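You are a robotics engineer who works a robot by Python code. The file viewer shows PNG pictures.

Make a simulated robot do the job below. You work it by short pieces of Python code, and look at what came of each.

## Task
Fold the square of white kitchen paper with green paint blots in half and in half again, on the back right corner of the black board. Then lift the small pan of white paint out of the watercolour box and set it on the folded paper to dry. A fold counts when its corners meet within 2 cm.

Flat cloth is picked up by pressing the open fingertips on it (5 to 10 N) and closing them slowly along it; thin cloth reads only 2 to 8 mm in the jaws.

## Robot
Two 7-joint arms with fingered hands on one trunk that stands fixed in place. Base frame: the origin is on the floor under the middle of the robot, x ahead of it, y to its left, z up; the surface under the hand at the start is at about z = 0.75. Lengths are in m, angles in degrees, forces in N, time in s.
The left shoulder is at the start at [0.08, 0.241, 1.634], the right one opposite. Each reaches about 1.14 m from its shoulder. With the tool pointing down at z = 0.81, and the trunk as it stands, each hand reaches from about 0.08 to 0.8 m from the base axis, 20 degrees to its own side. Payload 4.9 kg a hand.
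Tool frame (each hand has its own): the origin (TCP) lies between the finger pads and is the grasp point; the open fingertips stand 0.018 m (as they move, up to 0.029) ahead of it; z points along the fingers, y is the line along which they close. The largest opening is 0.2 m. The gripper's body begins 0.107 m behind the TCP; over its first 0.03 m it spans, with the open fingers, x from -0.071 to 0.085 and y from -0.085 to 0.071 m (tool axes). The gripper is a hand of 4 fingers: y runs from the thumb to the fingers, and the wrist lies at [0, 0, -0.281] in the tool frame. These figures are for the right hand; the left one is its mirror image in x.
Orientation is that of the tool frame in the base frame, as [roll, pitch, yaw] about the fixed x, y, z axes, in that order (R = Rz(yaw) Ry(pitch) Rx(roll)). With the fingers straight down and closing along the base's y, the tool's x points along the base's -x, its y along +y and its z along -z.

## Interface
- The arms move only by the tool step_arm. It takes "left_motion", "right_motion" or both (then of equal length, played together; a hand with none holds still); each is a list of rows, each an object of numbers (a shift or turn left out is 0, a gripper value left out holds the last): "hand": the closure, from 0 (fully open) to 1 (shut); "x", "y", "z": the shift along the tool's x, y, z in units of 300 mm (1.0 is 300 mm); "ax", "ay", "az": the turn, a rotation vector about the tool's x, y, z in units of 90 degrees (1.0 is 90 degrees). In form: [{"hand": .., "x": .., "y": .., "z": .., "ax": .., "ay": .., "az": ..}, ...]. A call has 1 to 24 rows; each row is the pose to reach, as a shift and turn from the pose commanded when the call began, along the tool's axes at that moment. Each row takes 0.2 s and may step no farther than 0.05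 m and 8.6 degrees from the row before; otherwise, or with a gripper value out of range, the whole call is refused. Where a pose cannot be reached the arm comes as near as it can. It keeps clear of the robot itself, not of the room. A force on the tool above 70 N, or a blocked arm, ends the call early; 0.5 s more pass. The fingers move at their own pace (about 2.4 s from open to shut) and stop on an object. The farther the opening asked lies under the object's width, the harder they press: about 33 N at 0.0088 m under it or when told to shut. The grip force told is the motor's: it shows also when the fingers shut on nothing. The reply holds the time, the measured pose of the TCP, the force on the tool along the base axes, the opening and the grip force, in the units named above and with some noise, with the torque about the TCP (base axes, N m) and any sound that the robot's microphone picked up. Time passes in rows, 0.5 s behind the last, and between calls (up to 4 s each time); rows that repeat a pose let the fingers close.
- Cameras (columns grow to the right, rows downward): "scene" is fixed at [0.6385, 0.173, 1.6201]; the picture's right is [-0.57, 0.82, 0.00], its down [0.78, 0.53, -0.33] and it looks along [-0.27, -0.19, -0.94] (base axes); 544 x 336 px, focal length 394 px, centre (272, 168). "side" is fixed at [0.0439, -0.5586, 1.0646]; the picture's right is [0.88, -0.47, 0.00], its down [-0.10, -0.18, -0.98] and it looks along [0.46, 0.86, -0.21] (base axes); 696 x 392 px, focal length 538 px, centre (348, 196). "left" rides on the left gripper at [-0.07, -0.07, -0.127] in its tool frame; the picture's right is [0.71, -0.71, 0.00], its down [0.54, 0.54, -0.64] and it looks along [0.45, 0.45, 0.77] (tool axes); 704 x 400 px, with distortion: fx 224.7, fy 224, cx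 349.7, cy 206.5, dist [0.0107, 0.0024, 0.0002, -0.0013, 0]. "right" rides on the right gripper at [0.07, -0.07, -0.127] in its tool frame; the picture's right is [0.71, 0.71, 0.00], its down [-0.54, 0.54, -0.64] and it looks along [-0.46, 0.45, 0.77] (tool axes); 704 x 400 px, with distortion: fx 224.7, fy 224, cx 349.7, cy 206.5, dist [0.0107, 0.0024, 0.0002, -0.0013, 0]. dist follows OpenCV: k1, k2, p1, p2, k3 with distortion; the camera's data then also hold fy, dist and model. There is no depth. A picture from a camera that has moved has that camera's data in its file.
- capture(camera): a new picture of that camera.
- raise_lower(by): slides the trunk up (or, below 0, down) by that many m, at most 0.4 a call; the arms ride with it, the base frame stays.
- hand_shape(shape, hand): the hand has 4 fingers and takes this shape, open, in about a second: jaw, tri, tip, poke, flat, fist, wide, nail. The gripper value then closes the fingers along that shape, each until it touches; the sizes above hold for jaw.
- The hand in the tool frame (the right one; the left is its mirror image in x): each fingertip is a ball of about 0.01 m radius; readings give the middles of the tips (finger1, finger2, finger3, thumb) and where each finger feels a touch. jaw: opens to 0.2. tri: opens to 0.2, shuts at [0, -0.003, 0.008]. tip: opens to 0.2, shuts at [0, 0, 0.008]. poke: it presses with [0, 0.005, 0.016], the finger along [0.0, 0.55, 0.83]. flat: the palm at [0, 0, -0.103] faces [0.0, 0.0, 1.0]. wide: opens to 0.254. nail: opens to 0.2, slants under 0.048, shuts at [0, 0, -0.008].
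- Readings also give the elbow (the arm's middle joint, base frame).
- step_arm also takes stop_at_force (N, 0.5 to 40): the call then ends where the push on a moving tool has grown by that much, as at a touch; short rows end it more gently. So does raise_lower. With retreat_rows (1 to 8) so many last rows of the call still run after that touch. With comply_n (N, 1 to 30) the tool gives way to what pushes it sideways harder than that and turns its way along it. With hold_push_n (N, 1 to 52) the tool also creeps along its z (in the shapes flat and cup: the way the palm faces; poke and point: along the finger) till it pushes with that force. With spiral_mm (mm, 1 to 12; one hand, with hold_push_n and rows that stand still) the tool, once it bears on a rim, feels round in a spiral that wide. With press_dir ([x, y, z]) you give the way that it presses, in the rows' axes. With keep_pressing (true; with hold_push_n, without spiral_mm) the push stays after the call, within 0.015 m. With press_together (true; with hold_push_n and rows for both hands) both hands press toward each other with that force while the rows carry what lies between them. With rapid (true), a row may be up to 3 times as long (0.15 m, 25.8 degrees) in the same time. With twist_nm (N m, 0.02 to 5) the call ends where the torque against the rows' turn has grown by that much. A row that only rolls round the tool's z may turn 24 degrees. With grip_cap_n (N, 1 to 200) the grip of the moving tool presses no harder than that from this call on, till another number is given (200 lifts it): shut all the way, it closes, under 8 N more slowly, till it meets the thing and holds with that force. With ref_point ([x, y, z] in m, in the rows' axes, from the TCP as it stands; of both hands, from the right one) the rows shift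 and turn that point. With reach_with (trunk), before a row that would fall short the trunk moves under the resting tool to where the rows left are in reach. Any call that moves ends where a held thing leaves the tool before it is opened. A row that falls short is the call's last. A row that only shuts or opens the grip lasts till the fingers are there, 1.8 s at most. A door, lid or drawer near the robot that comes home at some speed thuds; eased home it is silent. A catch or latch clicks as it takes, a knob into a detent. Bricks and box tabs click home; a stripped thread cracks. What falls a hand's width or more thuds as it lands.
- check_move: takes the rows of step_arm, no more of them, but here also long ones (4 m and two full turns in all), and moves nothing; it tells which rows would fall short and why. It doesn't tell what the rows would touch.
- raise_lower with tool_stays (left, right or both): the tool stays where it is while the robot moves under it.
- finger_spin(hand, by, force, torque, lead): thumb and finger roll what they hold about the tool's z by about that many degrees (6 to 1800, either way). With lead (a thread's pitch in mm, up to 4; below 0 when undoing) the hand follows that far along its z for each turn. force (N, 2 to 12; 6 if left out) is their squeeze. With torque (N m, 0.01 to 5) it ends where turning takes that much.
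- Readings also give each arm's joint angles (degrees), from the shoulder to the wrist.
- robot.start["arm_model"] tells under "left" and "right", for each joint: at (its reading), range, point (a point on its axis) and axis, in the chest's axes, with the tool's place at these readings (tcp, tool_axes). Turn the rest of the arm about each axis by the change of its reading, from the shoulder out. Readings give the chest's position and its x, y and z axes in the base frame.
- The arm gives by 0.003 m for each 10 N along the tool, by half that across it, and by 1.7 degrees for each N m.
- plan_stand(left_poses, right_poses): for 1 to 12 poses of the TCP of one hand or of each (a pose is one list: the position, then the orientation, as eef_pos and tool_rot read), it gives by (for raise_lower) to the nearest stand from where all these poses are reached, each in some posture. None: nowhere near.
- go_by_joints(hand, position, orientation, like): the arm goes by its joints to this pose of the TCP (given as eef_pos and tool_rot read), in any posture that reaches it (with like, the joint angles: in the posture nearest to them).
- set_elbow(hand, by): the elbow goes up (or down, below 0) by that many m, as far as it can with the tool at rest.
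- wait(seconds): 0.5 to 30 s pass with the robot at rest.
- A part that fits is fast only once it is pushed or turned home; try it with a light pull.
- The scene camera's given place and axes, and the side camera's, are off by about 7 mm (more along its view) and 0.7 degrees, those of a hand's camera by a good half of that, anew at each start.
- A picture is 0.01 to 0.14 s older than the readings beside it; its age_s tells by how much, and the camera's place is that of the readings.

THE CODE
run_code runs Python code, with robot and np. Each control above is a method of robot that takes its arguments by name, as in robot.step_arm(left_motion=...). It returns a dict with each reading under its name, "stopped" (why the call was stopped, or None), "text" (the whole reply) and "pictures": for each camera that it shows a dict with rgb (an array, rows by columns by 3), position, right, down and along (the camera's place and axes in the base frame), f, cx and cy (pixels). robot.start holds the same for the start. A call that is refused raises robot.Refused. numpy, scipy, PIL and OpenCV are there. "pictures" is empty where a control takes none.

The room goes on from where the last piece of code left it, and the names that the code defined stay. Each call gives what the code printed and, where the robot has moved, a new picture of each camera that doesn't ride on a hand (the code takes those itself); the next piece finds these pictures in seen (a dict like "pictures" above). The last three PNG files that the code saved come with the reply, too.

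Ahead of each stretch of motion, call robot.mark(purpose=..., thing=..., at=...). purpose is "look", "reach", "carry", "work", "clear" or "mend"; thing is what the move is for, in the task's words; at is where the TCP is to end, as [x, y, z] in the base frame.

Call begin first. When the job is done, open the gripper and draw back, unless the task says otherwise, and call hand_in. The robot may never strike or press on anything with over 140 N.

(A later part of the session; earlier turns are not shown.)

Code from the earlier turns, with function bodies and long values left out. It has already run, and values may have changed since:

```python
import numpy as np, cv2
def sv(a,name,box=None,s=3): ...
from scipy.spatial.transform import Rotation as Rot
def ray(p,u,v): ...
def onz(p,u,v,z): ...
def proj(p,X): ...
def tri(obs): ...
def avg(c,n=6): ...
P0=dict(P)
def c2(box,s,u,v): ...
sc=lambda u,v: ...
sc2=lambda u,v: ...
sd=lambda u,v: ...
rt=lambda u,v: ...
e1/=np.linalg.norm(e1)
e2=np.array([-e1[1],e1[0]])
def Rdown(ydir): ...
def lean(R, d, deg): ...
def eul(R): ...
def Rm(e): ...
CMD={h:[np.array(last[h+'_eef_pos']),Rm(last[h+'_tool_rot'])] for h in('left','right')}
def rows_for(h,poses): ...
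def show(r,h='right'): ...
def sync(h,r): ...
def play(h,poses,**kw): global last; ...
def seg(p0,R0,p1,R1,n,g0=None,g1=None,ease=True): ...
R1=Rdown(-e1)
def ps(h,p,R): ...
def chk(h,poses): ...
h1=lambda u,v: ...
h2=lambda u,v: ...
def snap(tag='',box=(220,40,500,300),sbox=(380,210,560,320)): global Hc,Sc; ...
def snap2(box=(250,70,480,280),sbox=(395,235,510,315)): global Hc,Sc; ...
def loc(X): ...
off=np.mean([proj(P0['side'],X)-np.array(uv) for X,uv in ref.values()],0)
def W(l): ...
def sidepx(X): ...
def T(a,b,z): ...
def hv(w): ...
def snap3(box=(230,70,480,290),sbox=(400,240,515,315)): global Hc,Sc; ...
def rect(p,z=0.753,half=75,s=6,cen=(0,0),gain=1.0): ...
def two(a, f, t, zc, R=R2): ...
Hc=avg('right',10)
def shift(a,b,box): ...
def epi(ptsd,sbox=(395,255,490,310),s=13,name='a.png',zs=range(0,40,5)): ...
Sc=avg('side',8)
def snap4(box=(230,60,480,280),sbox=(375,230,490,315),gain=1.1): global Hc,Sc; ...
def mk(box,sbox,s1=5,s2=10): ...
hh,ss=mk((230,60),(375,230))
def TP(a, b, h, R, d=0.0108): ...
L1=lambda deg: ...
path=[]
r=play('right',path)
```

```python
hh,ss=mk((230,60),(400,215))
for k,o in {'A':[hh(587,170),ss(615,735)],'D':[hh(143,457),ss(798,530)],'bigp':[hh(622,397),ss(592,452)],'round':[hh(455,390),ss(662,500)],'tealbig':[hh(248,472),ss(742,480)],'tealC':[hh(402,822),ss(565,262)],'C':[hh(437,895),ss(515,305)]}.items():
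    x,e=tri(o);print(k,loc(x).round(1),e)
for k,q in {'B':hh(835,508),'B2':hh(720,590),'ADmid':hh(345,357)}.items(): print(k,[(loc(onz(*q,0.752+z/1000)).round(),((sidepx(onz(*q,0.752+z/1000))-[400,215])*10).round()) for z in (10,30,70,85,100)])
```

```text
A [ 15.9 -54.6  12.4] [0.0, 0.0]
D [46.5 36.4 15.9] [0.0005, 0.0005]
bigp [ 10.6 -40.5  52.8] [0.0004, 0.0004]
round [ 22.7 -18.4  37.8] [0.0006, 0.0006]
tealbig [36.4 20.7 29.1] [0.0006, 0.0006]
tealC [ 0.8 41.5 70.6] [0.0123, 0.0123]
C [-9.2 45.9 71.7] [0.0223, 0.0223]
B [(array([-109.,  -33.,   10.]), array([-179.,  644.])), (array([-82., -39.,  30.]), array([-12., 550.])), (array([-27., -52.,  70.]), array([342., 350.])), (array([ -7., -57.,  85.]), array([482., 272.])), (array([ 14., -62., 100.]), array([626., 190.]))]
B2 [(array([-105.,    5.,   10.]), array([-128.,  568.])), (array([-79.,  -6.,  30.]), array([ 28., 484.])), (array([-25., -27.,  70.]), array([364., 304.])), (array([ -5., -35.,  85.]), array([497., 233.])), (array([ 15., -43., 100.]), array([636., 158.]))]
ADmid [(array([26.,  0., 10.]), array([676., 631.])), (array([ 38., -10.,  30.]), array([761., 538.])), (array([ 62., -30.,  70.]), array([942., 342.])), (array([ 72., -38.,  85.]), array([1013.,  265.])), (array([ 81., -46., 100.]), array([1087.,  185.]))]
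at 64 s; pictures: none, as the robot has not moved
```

```python
R=L1(25)
path=[(TP(a,b,h,R),R,None) for a,b,h in [(21,-19,93),(26,-18,88),(26,-18,81),(24,-18,74),(22,-18,67),(22,-18,60)]]
r=play('right',path)
print(loc(np.array(r['right_eef_pos'])),r['right_fingertips'],r.get('right_touch'))
snap4(sbox=(400,215,515,315))
Tc=avg('scene',3);sv(Tc,'c.png',(200,205,310,315),9)
```

```text
t 65.4 stopped None | pos [0.5864, 0.067, 0.8204] rot [155.1, -0.1, -129.4] F [0.0, 0.5, 0.0] w 0.0002 gf 6.1
[ 23.7157 -18.0604  68.4   ] [[0.1159, 0.0002, 0.0054], [0.0011, 0.0061, 0.0103], [-0.1155, -0.0004, 0.006], [0.0003, -0.0107, 0.0109]] None
at 65 s; pictures: scene, side, a.png, b.png, c.png
```

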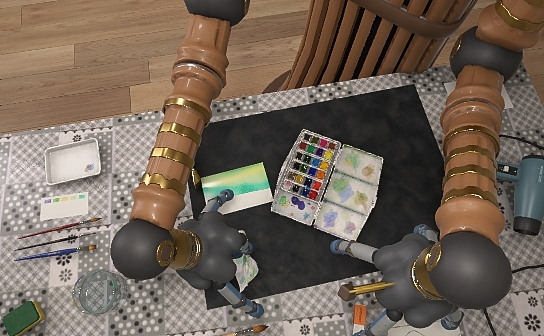

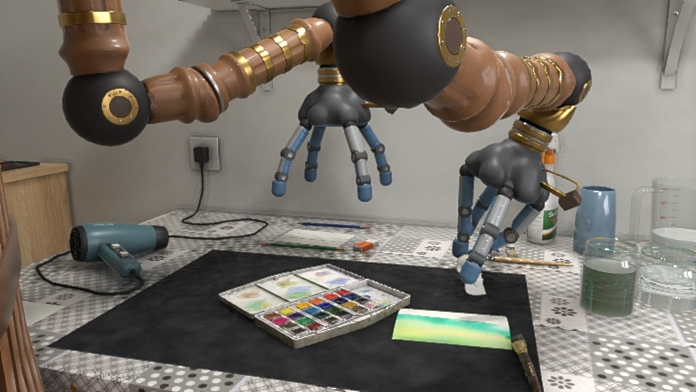

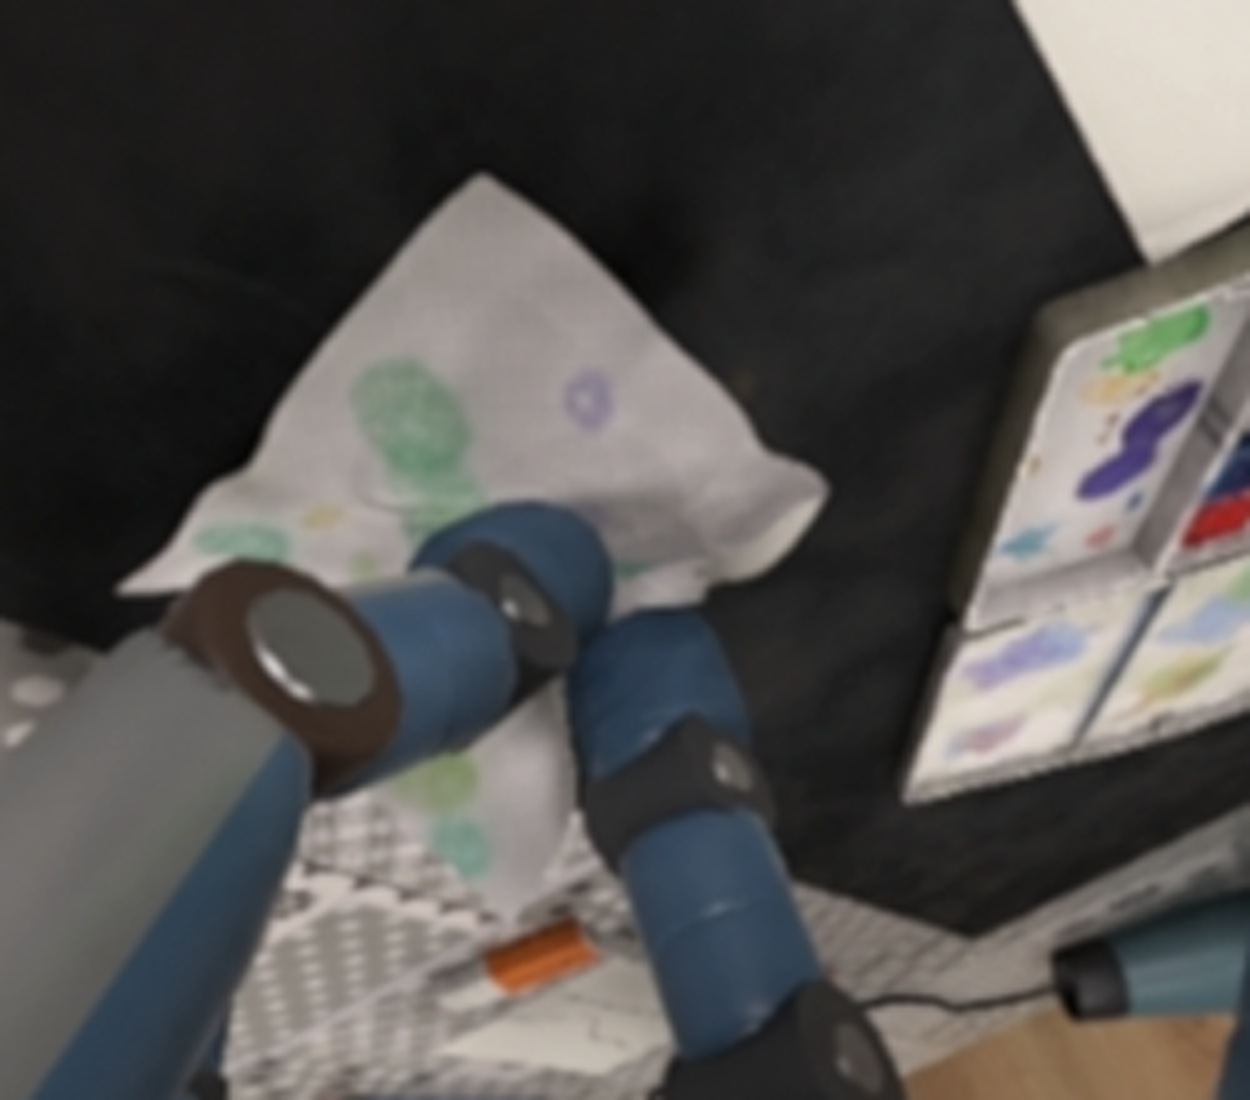

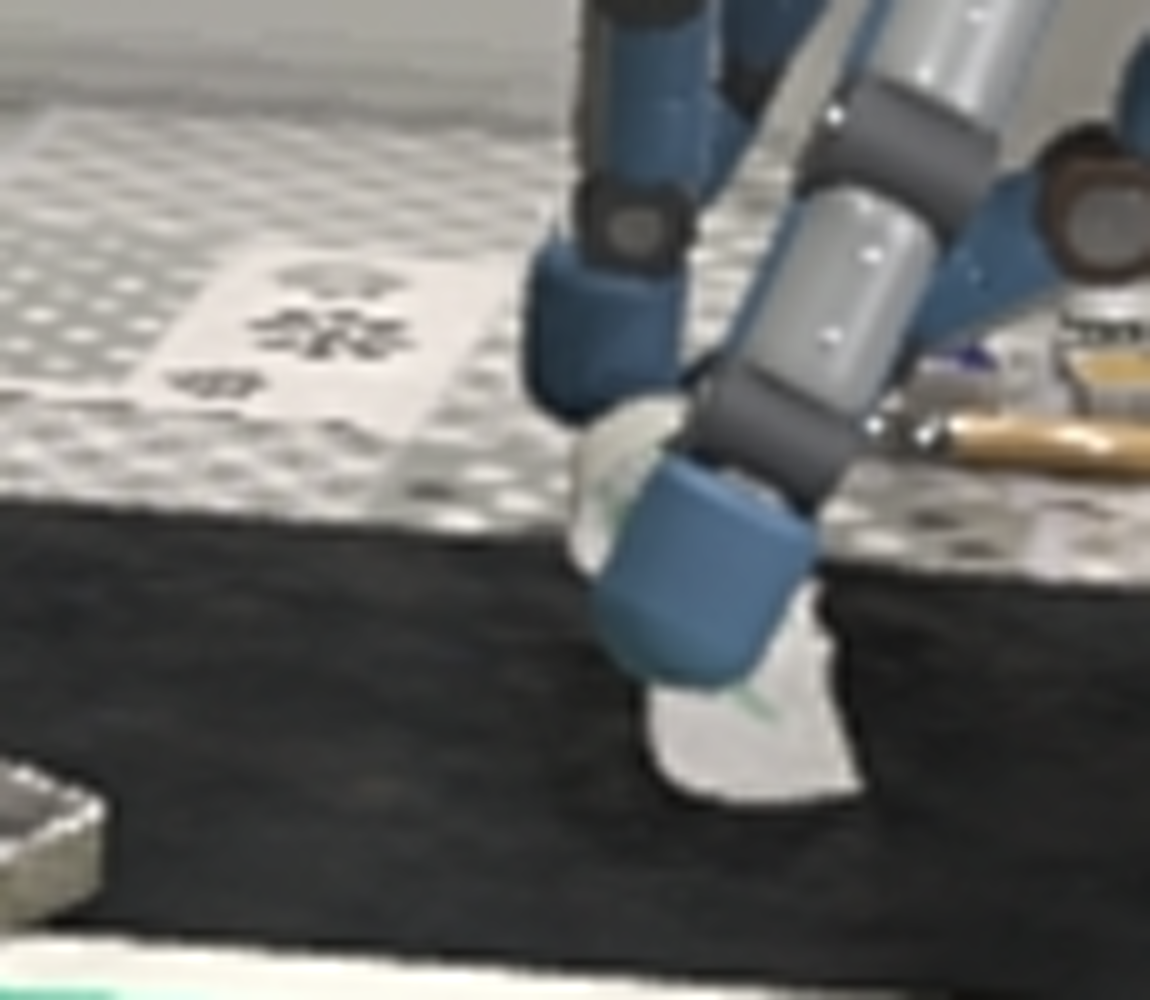

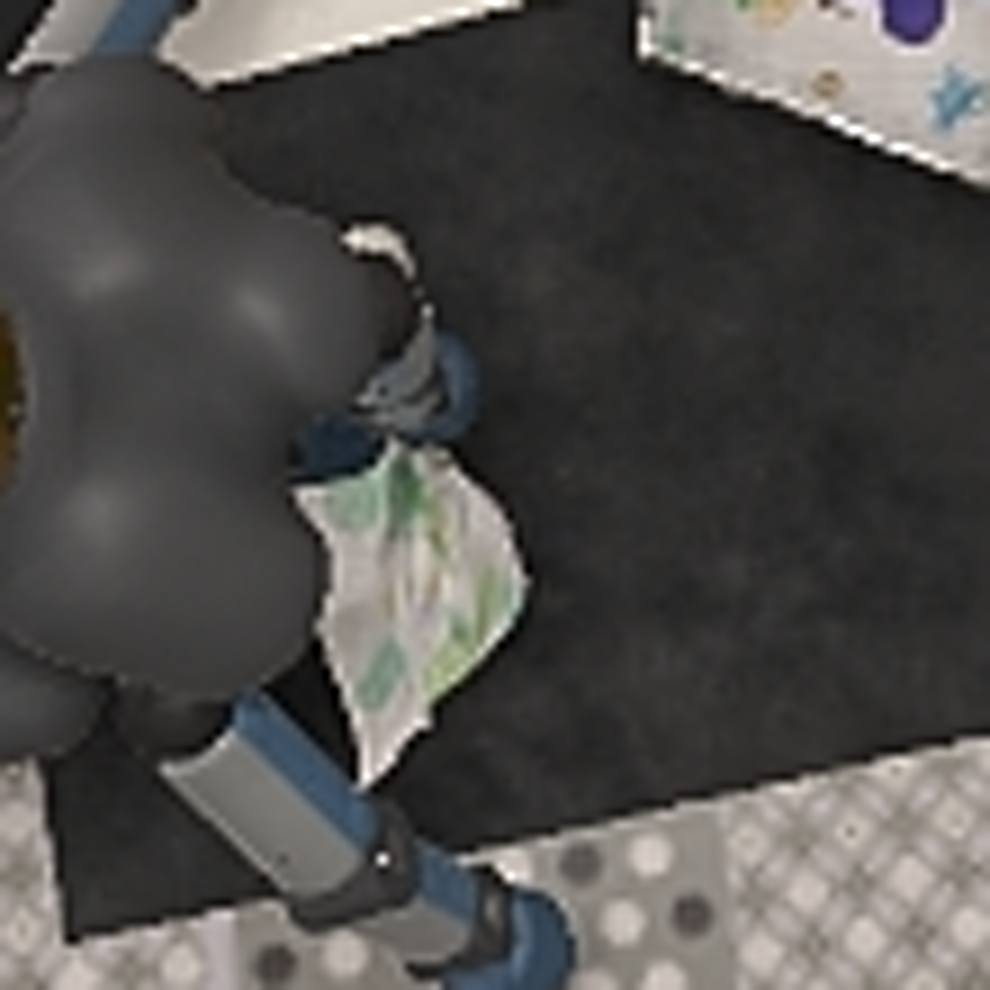

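```python
offT=np.mean([proj(P0['scene'],X)-np.array(c2((160,70),4,*uv)) for X,uv in [([0.5877,0.0196,0.752],(264,690)),([0.5017,0.0897,0.752],(458,635)),([0.5714,0.1733,0.752],(516,833)),([0.6565,0.103,0.752],(315,895))]],0);print(offT)
def mkT(box,s):
    T_=Tc
    return lambda u,v:(T_,*(np.array(c2(box,s,u,v))+offT))
hh,ss=mk((230,60),(400,215));tt=mkT((200,205),9)
for k,o in {'A':[hh(483,172),ss(862,787)],'D':[hh(118,590),tt(365,790)],'C':[hh(510,920),tt(530,580)],'B':[hh(828,490),tt(345,237)],'tealbig':[hh(243,540),tt(382,675)],'round':[hh(410,415),ss(750,700)],'ADk':[hh(210,485),tt(318,625)]}.items():
    x,e=tri(o);print(k,loc(x).round(1),e)
```

```text
[1.1657 0.2874]
A [ 52.4 -49.1   5.2] [0.0007, 0.0007]
D [50.2 54.5 -0. ] [0.0008, 0.0008]
C [ 0.8 26.9 77.5] [0.0002, 0.0002]
B [ 20.5 -60.2  62.7] [0.0007, 0.0007]
tealbig [39.6 30.7  2.6] [0.0009, 0.0009]
round [ 35.9 -11.4   5.2] [0.0023, 0.0023]
ADk [52.6 17.3  7.4] [0.0013, 0.0013]
at 65 s; pictures: none, as the robot has not moved
```

```python
Rz=lambda d:Rot.from_rotvec([0,0,np.radians(d)]).as_matrix()
path=[]
for a,b,h,tl,yw in [(21,-14,54,28,-2),(23,-10,47,31,-4),(26,-6,41,34,-6),(30,-3,35,36,-8)]:
    R=Rz(yw)@L1(tl); path.append((TP(a,b,h,R),R,None))
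chk('right',path)
r=play('right',path)
print(loc(np.array(r['right_eef_pos'])),r['right_fingertips'],r.get('right_touch'))
def snap5(box=(230,60,480,280),sbox=(410,235,525,315),tbox=(200,205,310,315),gain=1.2):
    global Tc,hh,ss,tt
    snap4(box,sbox,gain);Tc=avg('scene',4);sv(Tc,'c.png',tbox,9)
    hh,ss=mk(box[:2],sbox[:2]);tt=mkT(tbox[:2],9)
snap5()
```

```text
every row is in reach
right fingertips at the last pose, as now bent (base frame): [[0.515, -0.005, 0.789], [0.595, 0.079, 0.789], [0.686, 0.152, 0.789], [0.605, 0.069, 0.779]]
t 66.7 stopped None | pos [0.6028, 0.0698, 0.7931] rot [144.0, -0.1, -137.7] F [0.7, -1.2, -0.7] w 0.0002 gf 5.8
[34.6275 -5.5013 41.1   ] [[0.1159, 0.0002, 0.0054], [0.0011, 0.0061, 0.0103], [-0.1155, -0.0004, 0.006], [0.0003, -0.0107, 0.0109]] None
at 67 s; pictures: scene, side, a.png, b.png, c.png
```

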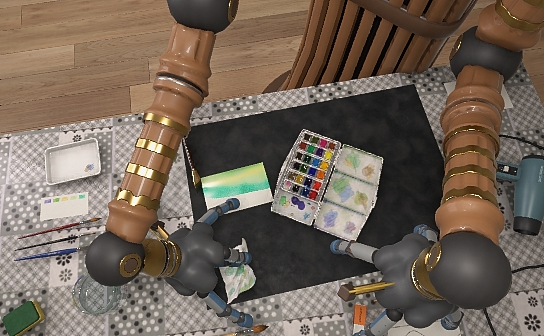

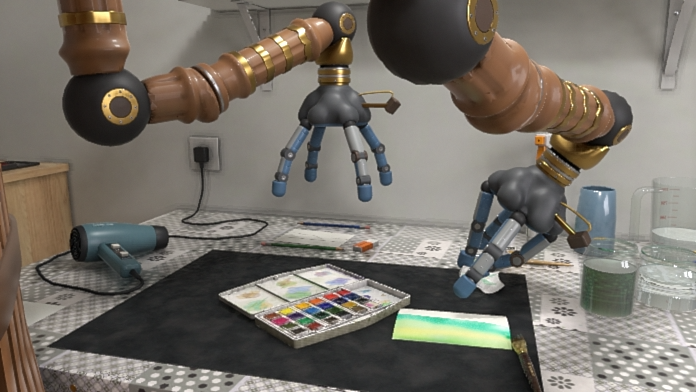

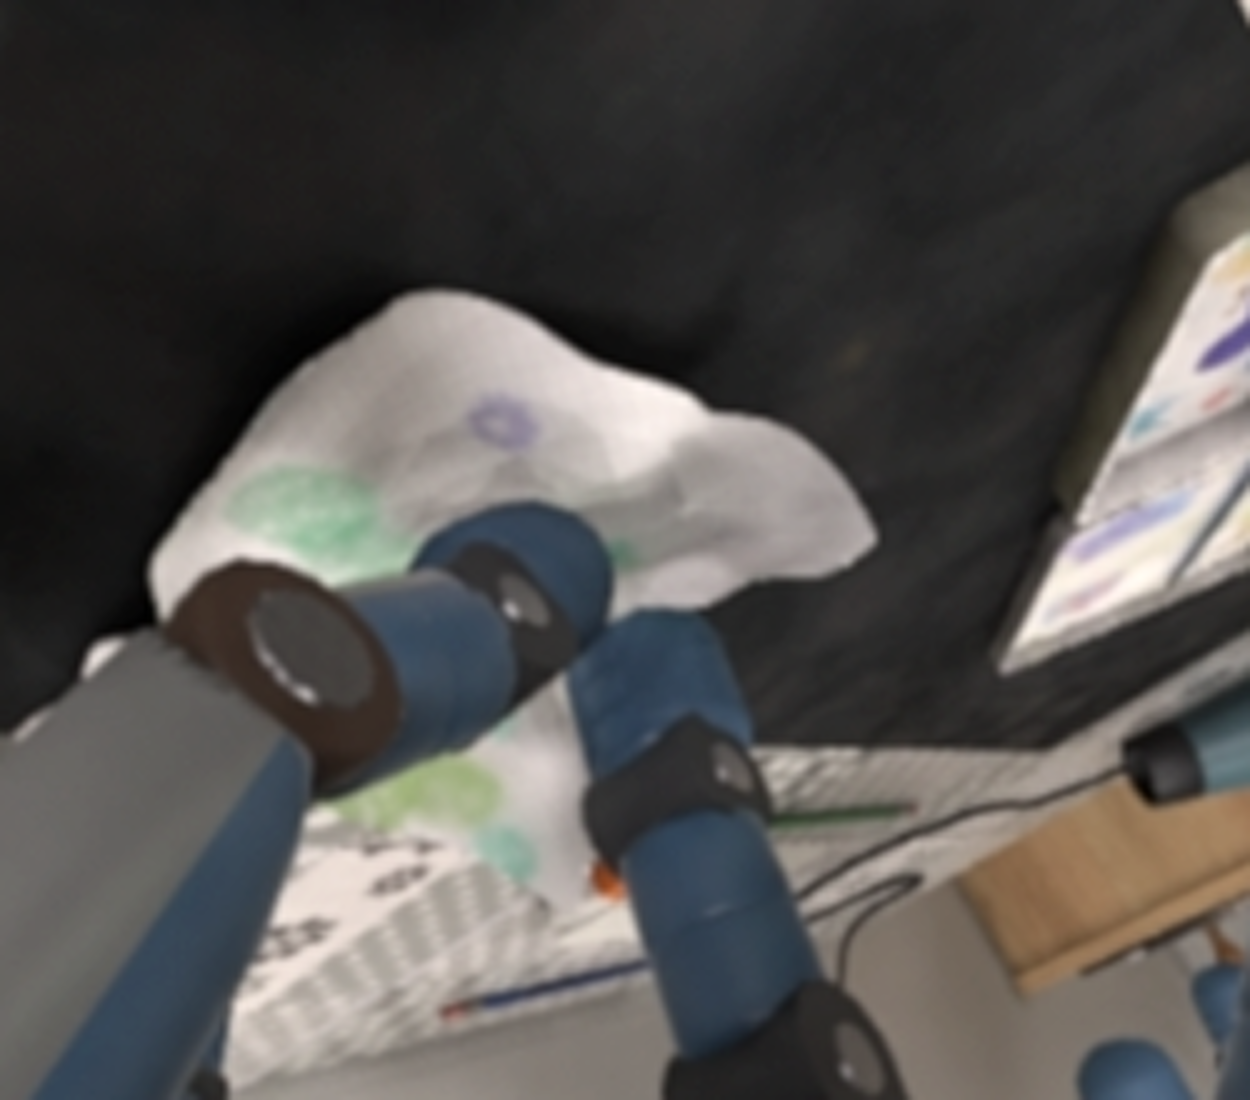

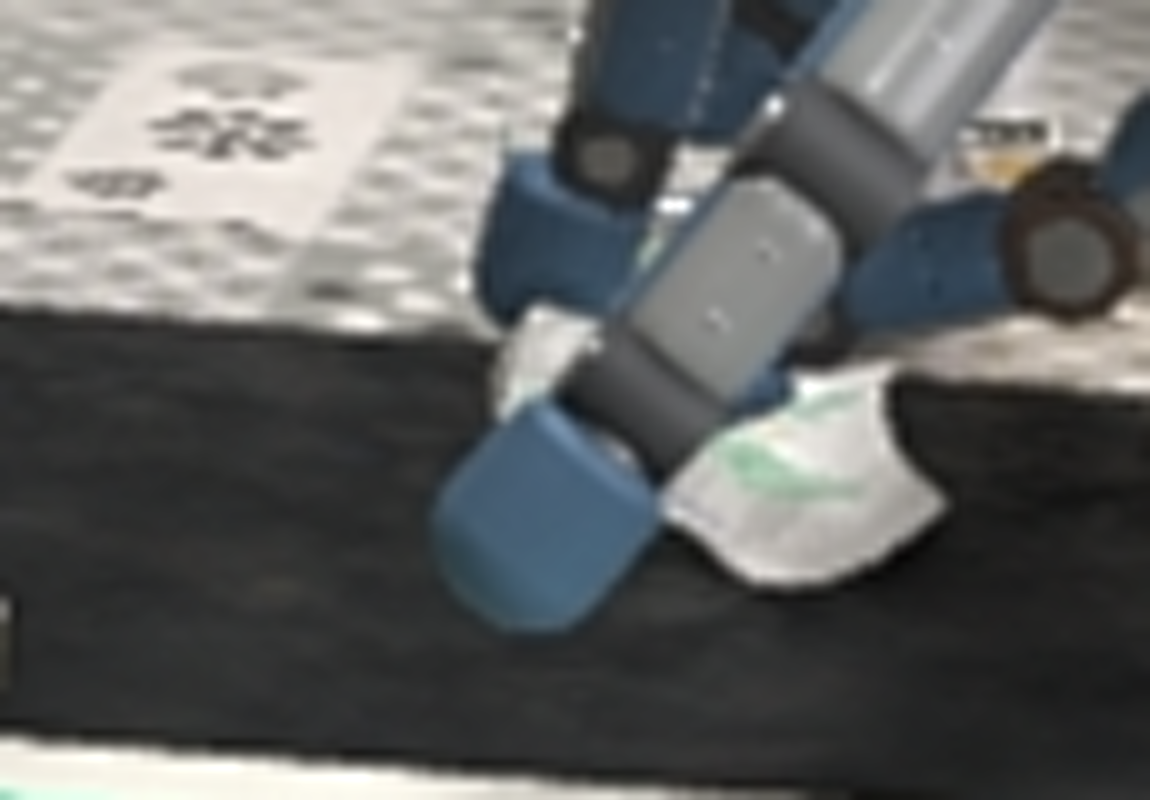

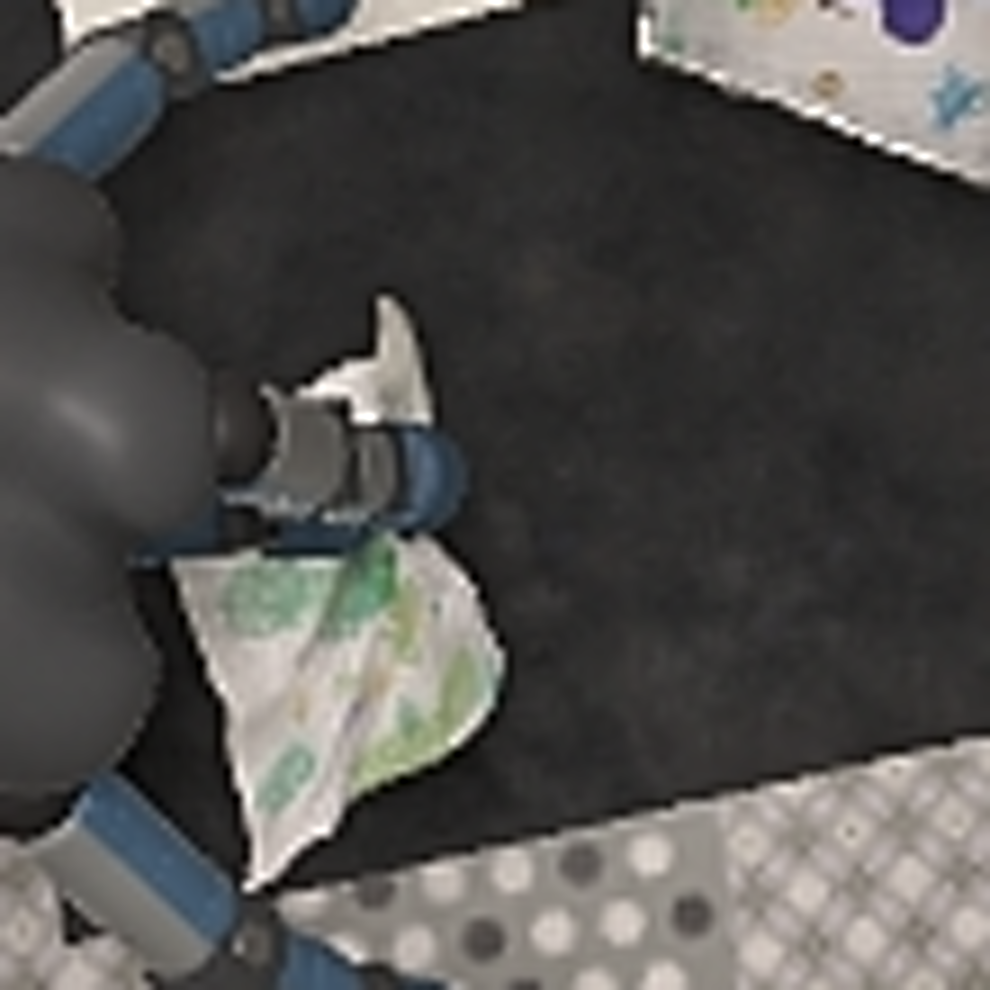

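```python
robot.mark(purpose='reach',thing='square of white kitchen paper (hold its lower half down)',at=[float(x) for x in T(0,40,0.768)])
r=robot.hand_shape(shape='poke',hand='left'); print(r['text'])
Sc=avg('side',4);Lc=avg('left',3);Tc=avg('scene',4)
sv(Sc,'a.png',(250,50,430,220),6);sv(Lc,'b.png',None,1.5);sv(Tc,'c.png',(310,190,544,336),5)
```

```text
t: 68.3
left_eef_pos: [0.4864, 0.3295, 0.8937]
left_tool_rot: [-180.0, -0.1, -180.0]
left_ft_force: [0.2, -0.4, -0.1]
left_torque: [0.03, 0.02, 0.0]
left_grip_width: 0.0002
left_finger_force: 0.0
left_shape: poke
left_fingertips: [[-0.0326, 0.0003, -0.0369], [-0.0005, 0.032, -0.0386], [0.0333, 0.0, -0.0364], [0.0007, 0.0016, 0.0074]]
left_joint angles: [9.8, -2.9, 2.5, 117.0, 0.2, -114.0, 77.8]
left_elbow: [0.0962, 0.2449, 1.045]
right_eef_pos: [0.6031, 0.0701, 0.793]
right_tool_rot: [144.1, 0.0, -137.6]
right_ft_force: [-0.3, 0.0, 0.1]
right_torque: [0.0, -0.02, -0.02]
right_grip_width: 0.0002
right_finger_force: 6.2
right_shape: tip
right_fingertips: [[0.1159, 0.0002, 0.0054], [0.0011, 0.0061, 0.0103], [-0.1155, -0.0004, 0.006], [0.0003, -0.0107, 0.0109]]
right_joint angles: [-16.3, 29.4, -1.0, 52.3, 32.7, -97.3, -115.8]
right_elbow: [0.3256, -0.1691, 1.1281]
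trunk travel left (down, up): [-0.512, 0.328]
chest position: [0.0057, 0.001, 1.4943]
chest axes: [[1.0, 0.0, -0.0035], [0.0, 1.0, -0.0009], [0.0035, 0.0009, 1.0]]
at 68 s; pictures: scene, side, a.png, b.png, c.png
```

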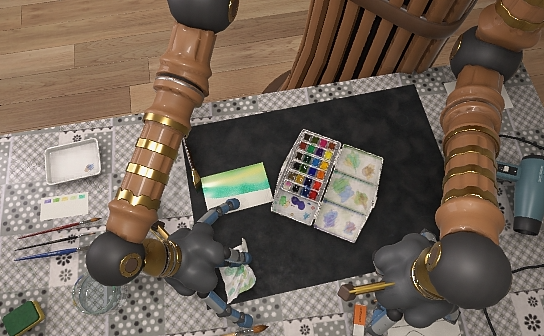

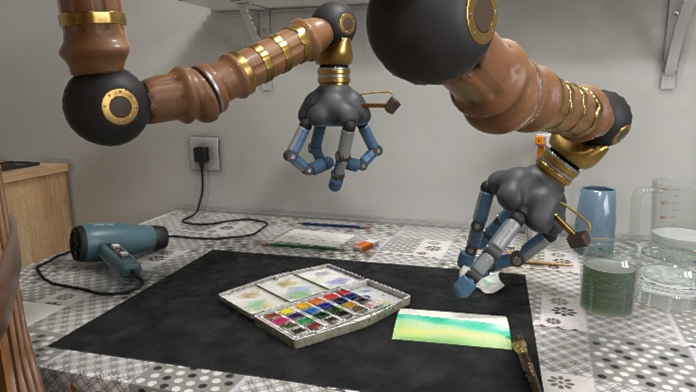

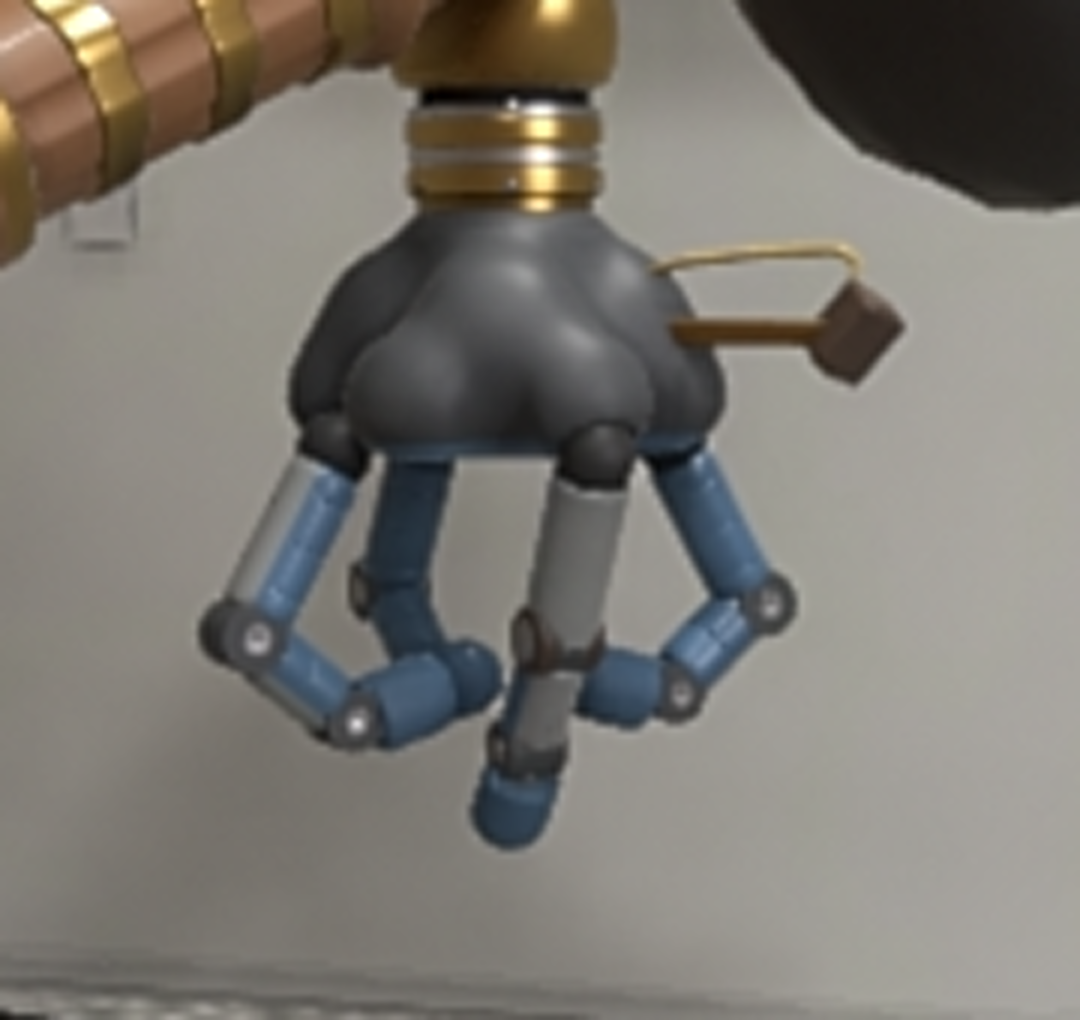

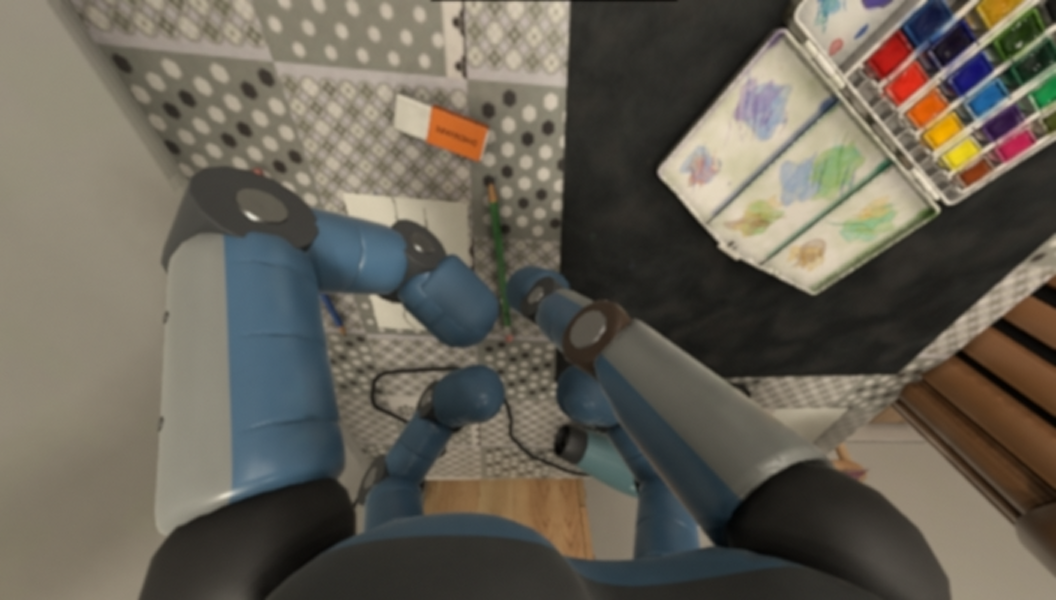

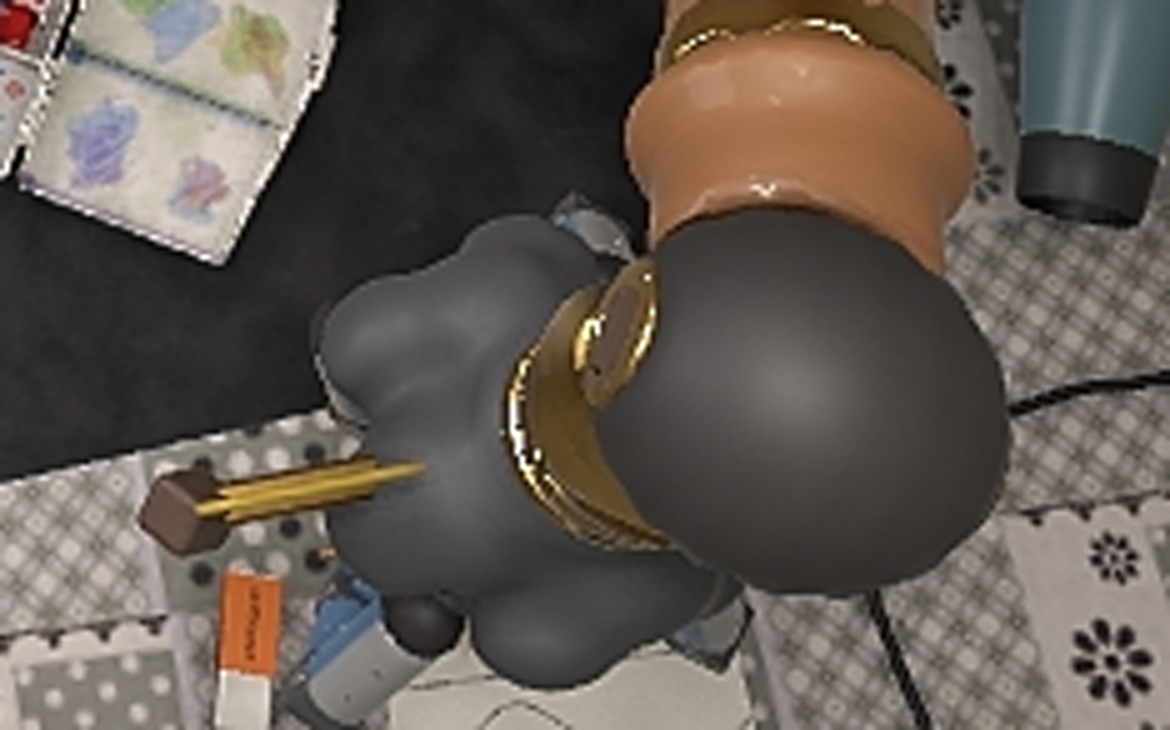

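```python
print('jar',loc(np.array([0.7065,-0.0924,0.85])),shift(P0['side'],Sc,(590,250,640,318)))
def chain(pts,r,n=5):
    out=[]
    for a,b in zip(pts[:-1],pts[1:]):
        for t in np.linspace(0,1,n): out.append([*(np.array(a)*(1-t)+np.array(b)*t),r])
    return out
def body(sx):
    o=[]
    for an in range(0,360,90): o.append([0.048*np.cos(np.radians(an)),0.048*np.sin(np.radians(an)),-0.128,0.024])
    o+= [[0,0,-0.145,0.05],[0,0,-0.17,0.042],[0,0,-0.21,0.036],[0,0,-0.245,0.045],[0,0,-0.285,0.058],[sx*0.076,-0.076,-0.14,0.02],[sx*0.05,-0.05,-0.145,0.01]]
    return o
def model_tip(sx,w=0.0,side=(0.116,0.005)):
    o=body(sx);h=w/2
    for s in(1,-1):
        o+=chain([(0,s*.058,-.112),(0,s*(.048+h*.6),-.053),(0,s*(.026+h),-.012),(0,s*(.009+h),.009)],.0115)
        o+=chain([(s*.058,0,-.112),(s*side[0],0,side[1])],.0115,10)
    return np.array(o)
def model_poke(sx):
    o=body(sx)+chain([(0,-.058,-.112),(0,-.037,-.05),(0,-.014,-.014),(0,.0016,.0074)],.011)
    for d in[(1,0),(-1,0),(0,1)]:
        o+=chain([(d[0]*r_,d[1]*r_,z) for r_,z in[(.058,-.112),(.092,-.062),(.058,-.030),(.033,-.037)]],.0115)
    return np.array(o)
def place(M,p,R): return np.c_[M[:,:3]@R.T+p,M[:,3]]
def clear(A,B): return float((np.linalg.norm(A[:,None,:3]-B[None,:,:3],axis=2)-A[:,None,3]-B[None,:,3]).min())
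JAR=np.array([[0.7065+0.03*np.cos(a),-0.0924+0.03*np.sin(a),z,0.012] for a in np.linspace(0,6.28,12) for z in(0.78,0.81,0.84)])
def PK(a,b,h,R): return T(a,b,0.752+h/1000)-R@np.array([0,0.0016,0.0074]) # poke ball centre at height h
ML=model_poke(-1);MR=model_tip(1)
rp=[(TP(a,0,h,L1(t)),L1(t)) for a,h,t in[(65,45,15),(45,45,18),(25,35,22),(8,15,25)]]
print('jar',[round(clear(place(MR,*q),JAR),3) for q in rp])
res=[]
for az in range(100,200,15):
  d=np.cos(np.radians(az))*e1+np.sin(np.radians(az))*e2
  for lam in(30,37,45):
    for spin in range(0,360,45):
        R=lean(Rz(spin)@Rdown(-d),d,lam);p=PK(3,33,11,R);A=place(ML,p,R)
        far=np.linalg.norm(A[:,:3]-T(3,33,0.763),axis=1)>0.02
        tb=(A[far,2]-A[far,3]).min()-0.752
        res.append((round(min(clear(A,place(MR,*q)) for q in rp),3),round(tb,3),az,lam,spin))
for x in sorted([q for q in res if q[1]>0.004],reverse=True)[:25]: print(x)
```

```text
jar [217.636  -65.2542  98.    ] (0.9713328524819572, array([[ 1.    ,  0.0049, -0.19  ],
       [-0.0049,  1.    ,  0.2629]], dtype=float32))
jar [0.053, 0.05, 0.039, 0.029]
(-0.003, np.float64(0.008), 175, 37, 0)
(-0.003, np.float64(0.008), 160, 37, 0)
(-0.006, np.float64(0.012), 100, 30, 225)
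(-0.007, np.float64(0.011), 175, 30, 0)
(-0.007, np.float64(0.005), 100, 37, 225)
(-0.009, np.float64(0.011), 160, 30, 0)
(-0.01, np.float64(0.011), 100, 30, 45)
(-0.011, np.float64(0.008), 190, 37, 0)
(-0.011, np.float64(0.005), 115, 37, 225)
(-0.013, np.float64(0.005), 160, 37, 135)
(-0.013, np.float64(0.005), 130, 37, 225)
(-0.013, np.float64(0.005), 100, 37, 135)
(-0.014, np.float64(0.012), 130, 30, 225)
(-0.014, np.float64(0.012), 100, 30, 135)
(-0.014, np.float64(0.005), 130, 37, 135)
(-0.015, np.float64(0.012), 115, 30, 225)
(-0.015, np.float64(0.011), 190, 30, 0)
(-0.015, np.float64(0.008), 130, 37, 0)
(-0.015, np.float64(0.008), 100, 37, 0)
(-0.015, np.float64(0.005), 175, 37, 135)
(-0.016, np.float64(0.012), 160, 30, 225)
(-0.016, np.float64(0.011), 115, 30, 315)
(-0.016, np.float64(0.011), 115, 30, 45)
(-0.016, np.float64(0.005), 145, 37, 135)
(-0.016, np.float64(0.005), 115, 37, 135)
at 68 s; pictures: none, as the robot has not moved
```

```python
def where(A,B,MA,MB):
    D=np.linalg.norm(A[:,None,:3]-B[None,:,:3],axis=2)-A[:,None,3]-B[None,:,3];i,j=np.unravel_index(D.argmin(),D.shape);return MA[i,:3].round(3),MB[j,:3].round(3)
res=[]
for tr in(30,38):
 rp=[(TP(a,-2,h,L1(t)),L1(t)) for a,h,t in[(60,45,tr-10),(40,42,tr-5),(22,32,tr),(8,16,tr)]]
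 RP=[place(MR,*q) for q in rp]
 print(tr,'jar',[round(clear(q,JAR),3) for q in RP])
 for az in range(130,215,15):
  d=np.cos(np.radians(az))*e1+np.sin(np.radians(az))*e2
  for lam in(35,40,45):
    for spin in (-45,-30,-15,0,15,30,45,135,225):
        R=lean(Rz(spin)@Rdown(-d),d,lam);p=PK(2,38,11,R);A=place(ML,p,R)
        far=np.linalg.norm(A[:,:3]-T(2,38,0.763),axis=1)>0.03
        tb=(A[far,2]-A[far,3]).min()-0.752
        c=[clear(A,q) for q in RP]
        res.append((round(min(c),3),round(float(tb),3),tr,az,lam,spin,int(np.argmin(c)),where(A,RP[int(np.argmin(c))],ML,MR)))
for x in sorted([q for q in res if q[1]>0.004],key=lambda q:-q[0])[:20]: print(x)
for x in sorted([q for q in res if q[1]>0.004 and q[2]==30],key=lambda q:-q[0])[:10]: print(x)
```

```text
30 jar [0.042, 0.03, 0.015, 0.016]
38 jar [0.024, 0.009, -0.008, -0.001]
(0.009, 0.006, 38, 175, 45, 0, 3, (array([-0.046,  0.   , -0.034]), array([ 0.   ,  0.017, -0.002])))
(0.007, 0.01, 38, 175, 40, 0, 3, (array([-0.046,  0.   , -0.034]), array([ 0.   ,  0.022, -0.007])))
(0.006, 0.006, 30, 175, 45, 0, 3, (array([-0.046,  0.   , -0.034]), array([ 0.   ,  0.022, -0.007])))
(0.004, 0.007, 30, 160, 45, 15, 3, (array([ 0.058,  0.   , -0.03 ]), array([-0.116,  0.   ,  0.005])))
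(0.004, 0.013, 38, 160, 35, 15, 3, (array([ 0.058,  0.   , -0.03 ]), array([-0.116,  0.   ,  0.005])))
(0.004, 0.01, 38, 160, 40, 15, 3, (array([ 0.058,  0.   , -0.03 ]), array([-0.116,  0.   ,  0.005])))
(0.004, 0.007, 38, 160, 45, 15, 3, (array([ 0.058,  0.   , -0.03 ]), array([-0.116,  0.   ,  0.005])))
(0.004, 0.013, 38, 175, 35, 0, 3, (array([-0.046,  0.   , -0.034]), array([ 0.   ,  0.022, -0.007])))
(0.003, 0.01, 30, 160, 40, 15, 3, (array([-0.052,  0.   , -0.032]), array([ 0.   ,  0.026, -0.012])))
(0.003, 0.01, 30, 175, 40, 0, 3, (array([-0.046,  0.   , -0.034]), array([ 0.   ,  0.022, -0.007])))
(-0.0, 0.013, 30, 160, 35, 15, 3, (array([-0.052,  0.   , -0.032]), array([ 0.   ,  0.026, -0.012])))
(-0.0, 0.013, 30, 175, 35, 0, 3, (array([-0.046,  0.   , -0.034]), array([ 0.   ,  0.026, -0.012])))
(0.0, 0.006, 38, 160, 45, 0, 3, (array([ 0.058,  0.   , -0.03 ]), array([-0.11 ,  0.   , -0.008])))
(0.0, 0.007, 38, 175, 45, 15, 3, (array([-0.052,  0.   , -0.032]), array([ 0.   ,  0.022, -0.007])))
(-0.001, 0.013, 30, 190, 35, -15, 3, (array([-0.039,  0.   , -0.035]), array([ 0.   ,  0.022, -0.007])))
(-0.001, 0.01, 38, 160, 40, 0, 3, (array([ 0.058,  0.   , -0.03 ]), array([-0.11 ,  0.   , -0.008])))
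(-0.001, 0.013, 38, 190, 35, -15, 3, (array([ 0.   ,  0.084, -0.074]), array([ 0.   ,  0.053, -0.082])))
(-0.001, 0.01, 38, 190, 40, -15, 1, (array([ 0.   ,  0.092, -0.062]), array([ 0.   ,  0.048, -0.053])))
(-0.001, 0.006, 38, 190, 45, 0, 3, (array([-0.046,  0.   , -0.034]), array([ 0.   ,  0.017, -0.002])))
(-0.002, 0.006, 30, 160, 45, 0, 3, (array([ 0.058,  0.   , -0.03 ]), array([-0.11 ,  0.   , -0.008])))
(0.006, 0.006, 30, 175, 45, 0, 3, (array([-0.046,  0.   , -0.034]), array([ 0.   ,  0.022, -0.007])))
(0.004, 0.007, 30, 160, 45, 15, 3, (array([ 0.058,  0.   , -0.03 ]), array([-0.116,  0.   ,  0.005])))
(0.003, 0.01, 30, 160, 40, 15, 3, (array([-0.052,  0.   , -0.032]), array([ 0.   ,  0.026, -0.012])))
(0.003, 0.01, 30, 175, 40, 0, 3, (array([-0.046,  0.   , -0.034]), array([ 0.   ,  0.022, -0.007])))
(-0.0, 0.013, 30, 160, 35, 15, 3, (array([-0.052,  0.   , -0.032]), array([ 0.   ,  0.026, -0.012])))
(-0.0, 0.013, 30, 175, 35, 0, 3, (array([-0.046,  0.   , -0.034]), array([ 0.   ,  0.026, -0.012])))
(-0.001, 0.013, 30, 190, 35, -15, 3, (array([-0.039,  0.   , -0.035]), array([ 0.   ,  0.022, -0.007])))
(-0.002, 0.006, 30, 160, 45, 0, 3, (array([ 0.058,  0.   , -0.03 ]), array([-0.11 ,  0.   , -0.008])))
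(-0.002, 0.01, 30, 190, 40, -15, 2, (array([ 0.   ,  0.084, -0.074]), array([ 0.   ,  0.05 , -0.068])))
(-0.004, 0.01, 30, 160, 40, 0, 3, (array([ 0.058,  0.   , -0.03 ]), array([-0.11 ,  0.   , -0.008])))
at 68 s; pictures: none, as the robot has not moved
```

```python
res=[]
for tr in(20,26):
 rp=[(TP(a,-2,h,L1(t)),L1(t)) for a,h,t in[(58,48,tr-8),(42,42,tr-4),(28,30,tr),(18,17,tr)]]
 RP=[place(MR,*q) for q in rp]
 print(tr,'jar',[round(clear(q,JAR),3) for q in RP])
 for az in range(145,215,10):
  d=np.cos(np.radians(az))*e1+np.sin(np.radians(az))*e2
  for lam in(38,43):
    for spin in (-20,-10,0,10,20):
        R=lean(Rz(spin)@Rdown(-d),d,lam);p=PK(-2,34,11,R);A=place(ML,p,R)
        far=np.linalg.norm(A[:,:3]-T(-2,34,0.763),axis=1)>0.03
        tb=(A[far,2]-A[far,3]).min()-0.752
        c=[clear(A,q) for q in RP]
        res.append((round(min(c),3),round(float(tb),3),tr,az,lam,spin,int(np.argmin(c))))
for t_ in(20,26): print(sorted([q for q in res if q[1]>0.004 and q[2]==t_],key=lambda q:-q[0])[:6])
d=np.cos(np.radians(172))*e1+np.sin(np.radians(172))*e2
RL=lean(Rdown(-d),d,42);print(eul(RL))
sync('left',r)
A=place(ML,PK(-2,34,11,RL),RL);print([ (loc(q[:3]).round(),q[3]) for q in A[:11]])
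print(robot.check_move(left_motion=rows_for('left',[(PK(-60,50,80,lean(Rz(-60)@Rdown([0,1]),d,20)),lean(Rz(-60)@Rdown([0,1]),d,20),None),(PK(-40,40,50,RL),RL,None),(PK(-12,34,11,RL),RL,None)]))['text'])
```

```text
20 jar [0.064, 0.054, 0.039, 0.036]
26 jar [0.05, 0.038, 0.022, 0.019]
[(0.013, 0.008, 20, 165, 43, 10, 3), (0.012, 0.008, 20, 175, 43, 0, 0), (0.009, 0.011, 20, 165, 38, 10, 3), (0.009, 0.008, 20, 165, 43, 0, 0), (0.008, 0.011, 20, 155, 38, 10, 3), (0.008, 0.008, 20, 155, 43, 10, 3)]
[(0.016, 0.008, 26, 165, 43, 10, 3), (0.015, 0.009, 26, 155, 43, 20, 3), (0.013, 0.011, 26, 165, 38, 10, 3), (0.011, 0.011, 26, 175, 38, 0, 0), (0.011, 0.008, 26, 175, 43, 0, 2), (0.01, 0.012, 26, 155, 38, 20, 3)]
[np.float64(138.0), np.float64(0.0), np.float64(42.674226414669505)]
[(array([-86.,  94., 111.]), np.float64(0.024)), (array([-58.,  42., 143.]), np.float64(0.024)), (array([-100.,   -1.,  111.]), np.float64(0.024)), (array([-128.,   52.,   78.]), np.float64(0.024)), (array([-104.,   48.,  123.]), np.float64(0.05)), (array([-121.,   51.,  142.]), np.float64(0.042)), (array([-147.,   54.,  171.]), np.float64(0.036)), (array([-170.,   58.,  197.]), np.float64(0.045)), (array([-197.,   61.,  227.]), np.float64(0.058)), (array([-167.,  -20.,   69.]), np.float64(0.02)), (array([-148.,    4.,   90.]), np.float64(0.01))]
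every row is in reach
left fingertips at the last pose, as now bent (base frame): [[0.546, 0.13, 0.795], [0.586, 0.135, 0.818], [0.594, 0.175, 0.795], [0.591, 0.13, 0.764]]
at 68 s; pictures: scene, side
```

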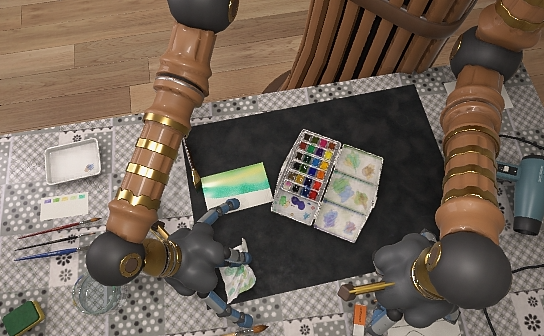

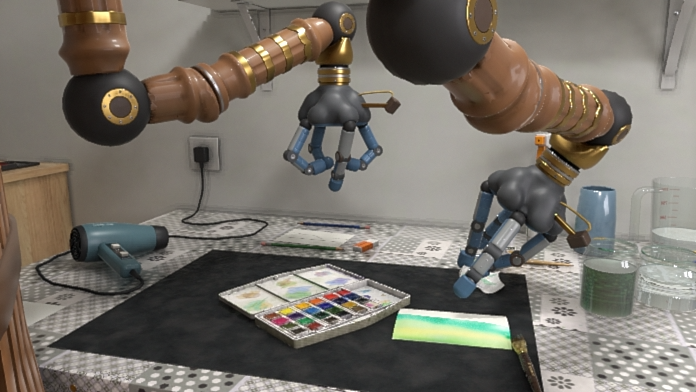

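```python
def dirv(az): return np.cos(np.radians(az))*e1+np.sin(np.radians(az))*e2
def TPw(xy,h,R): return np.r_[xy,0.752+h/1000]-R@np.array([0,-0.002,0.0108])
def PKw(xy,h,R): return np.r_[xy,0.752+h/1000]-R@np.array([0,0.0016,0.0074])
E0=T(0,0,0)[:2]
for AZ in(180,160):
  u=dirv(AZ);v=np.array([-u[1],u[0]])
  for tr in(18,26):
    Rr=lambda t:lean(Rdown(-u),-u,t)
    rp=[(TPw(E0-u*a/1000,h,Rr(t)),Rr(t)) for a,h,t in[(60,48,tr-8),(44,42,tr-4),(31,30,tr),(22,17,tr)]]
    RP=[place(MR,*q) for q in rp]
    res=[]
    for side in(34,-34):
      for daz in range(-40,41,10):
        d=dirv(AZ+daz)
        for spin in(-20,-10,0,10,20):
            R=lean(Rz(spin)@Rdown(-d),d,43);pin=E0-u*0.004+v*side/1000;A=place(ML,PKw(pin,11,R),R)
            far=np.linalg.norm(A[:,:3]-np.r_[pin,0.763],axis=1)>0.03
            tb=(A[far,2]-A[far,3]).min()-0.752
            c=[clear(A,q) for q in RP]
            res.append((round(min(c),3),round(float(tb),3),side,daz,spin,int(np.argmin(c))))
    print(AZ,tr,'jar',round(min(clear(q,JAR) for q in RP),3))
    for s_ in(34,-34): print('  ',sorted([q for q in res if q[1]>0.004 and q[2]==s_],key=lambda q:-q[0])[:4])
```

```text
180 18 jar 0.065
   [(0.013, 0.008, 34, 20, -10, 3), (0.011, 0.008, 34, 10, -10, 3), (0.01, 0.008, 34, 0, 0, 3), (0.008, 0.008, 34, 10, 0, 0)]
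   [(0.013, 0.008, -34, -20, 10, 3), (0.011, 0.008, -34, -10, 10, 3), (0.01, 0.008, -34, 0, 0, 3), (0.008, 0.008, -34, -10, 0, 0)]
180 26 jar 0.051
   [(0.015, 0.008, 34, 10, -10, 3), (0.015, 0.009, 34, 20, -20, 3), (0.015, 0.008, 34, 20, -10, 3), (0.011, 0.008, 34, 0, 0, 3)]
   [(0.015, 0.008, -34, -20, 10, 3), (0.015, 0.009, -34, -20, 20, 3), (0.015, 0.008, -34, -10, 10, 3), (0.011, 0.009, -34, -30, 20, 3)]
160 18 jar 0.054
   [(0.013, 0.008, 34, 20, -10, 3), (0.011, 0.008, 34, 10, -10, 3), (0.01, 0.008, 34, 0, 0, 3), (0.008, 0.008, 34, 10, 0, 0)]
   [(0.013, 0.008, -34, -20, 10, 3), (0.011, 0.008, -34, -10, 10, 3), (0.01, 0.008, -34, 0, 0, 3), (0.008, 0.008, -34, -10, 0, 0)]
160 26 jar 0.04
   [(0.015, 0.008, 34, 10, -10, 3), (0.015, 0.009, 34, 20, -20, 3), (0.015, 0.008, 34, 20, -10, 3), (0.011, 0.008, 34, 0, 0, 3)]
   [(0.015, 0.008, -34, -20, 10, 3), (0.015, 0.009, -34, -20, 20, 3), (0.015, 0.008, -34, -10, 10, 3), (0.011, 0.009, -34, -30, 20, 3)]
at 68 s; pictures: none, as the robot has not moved
```

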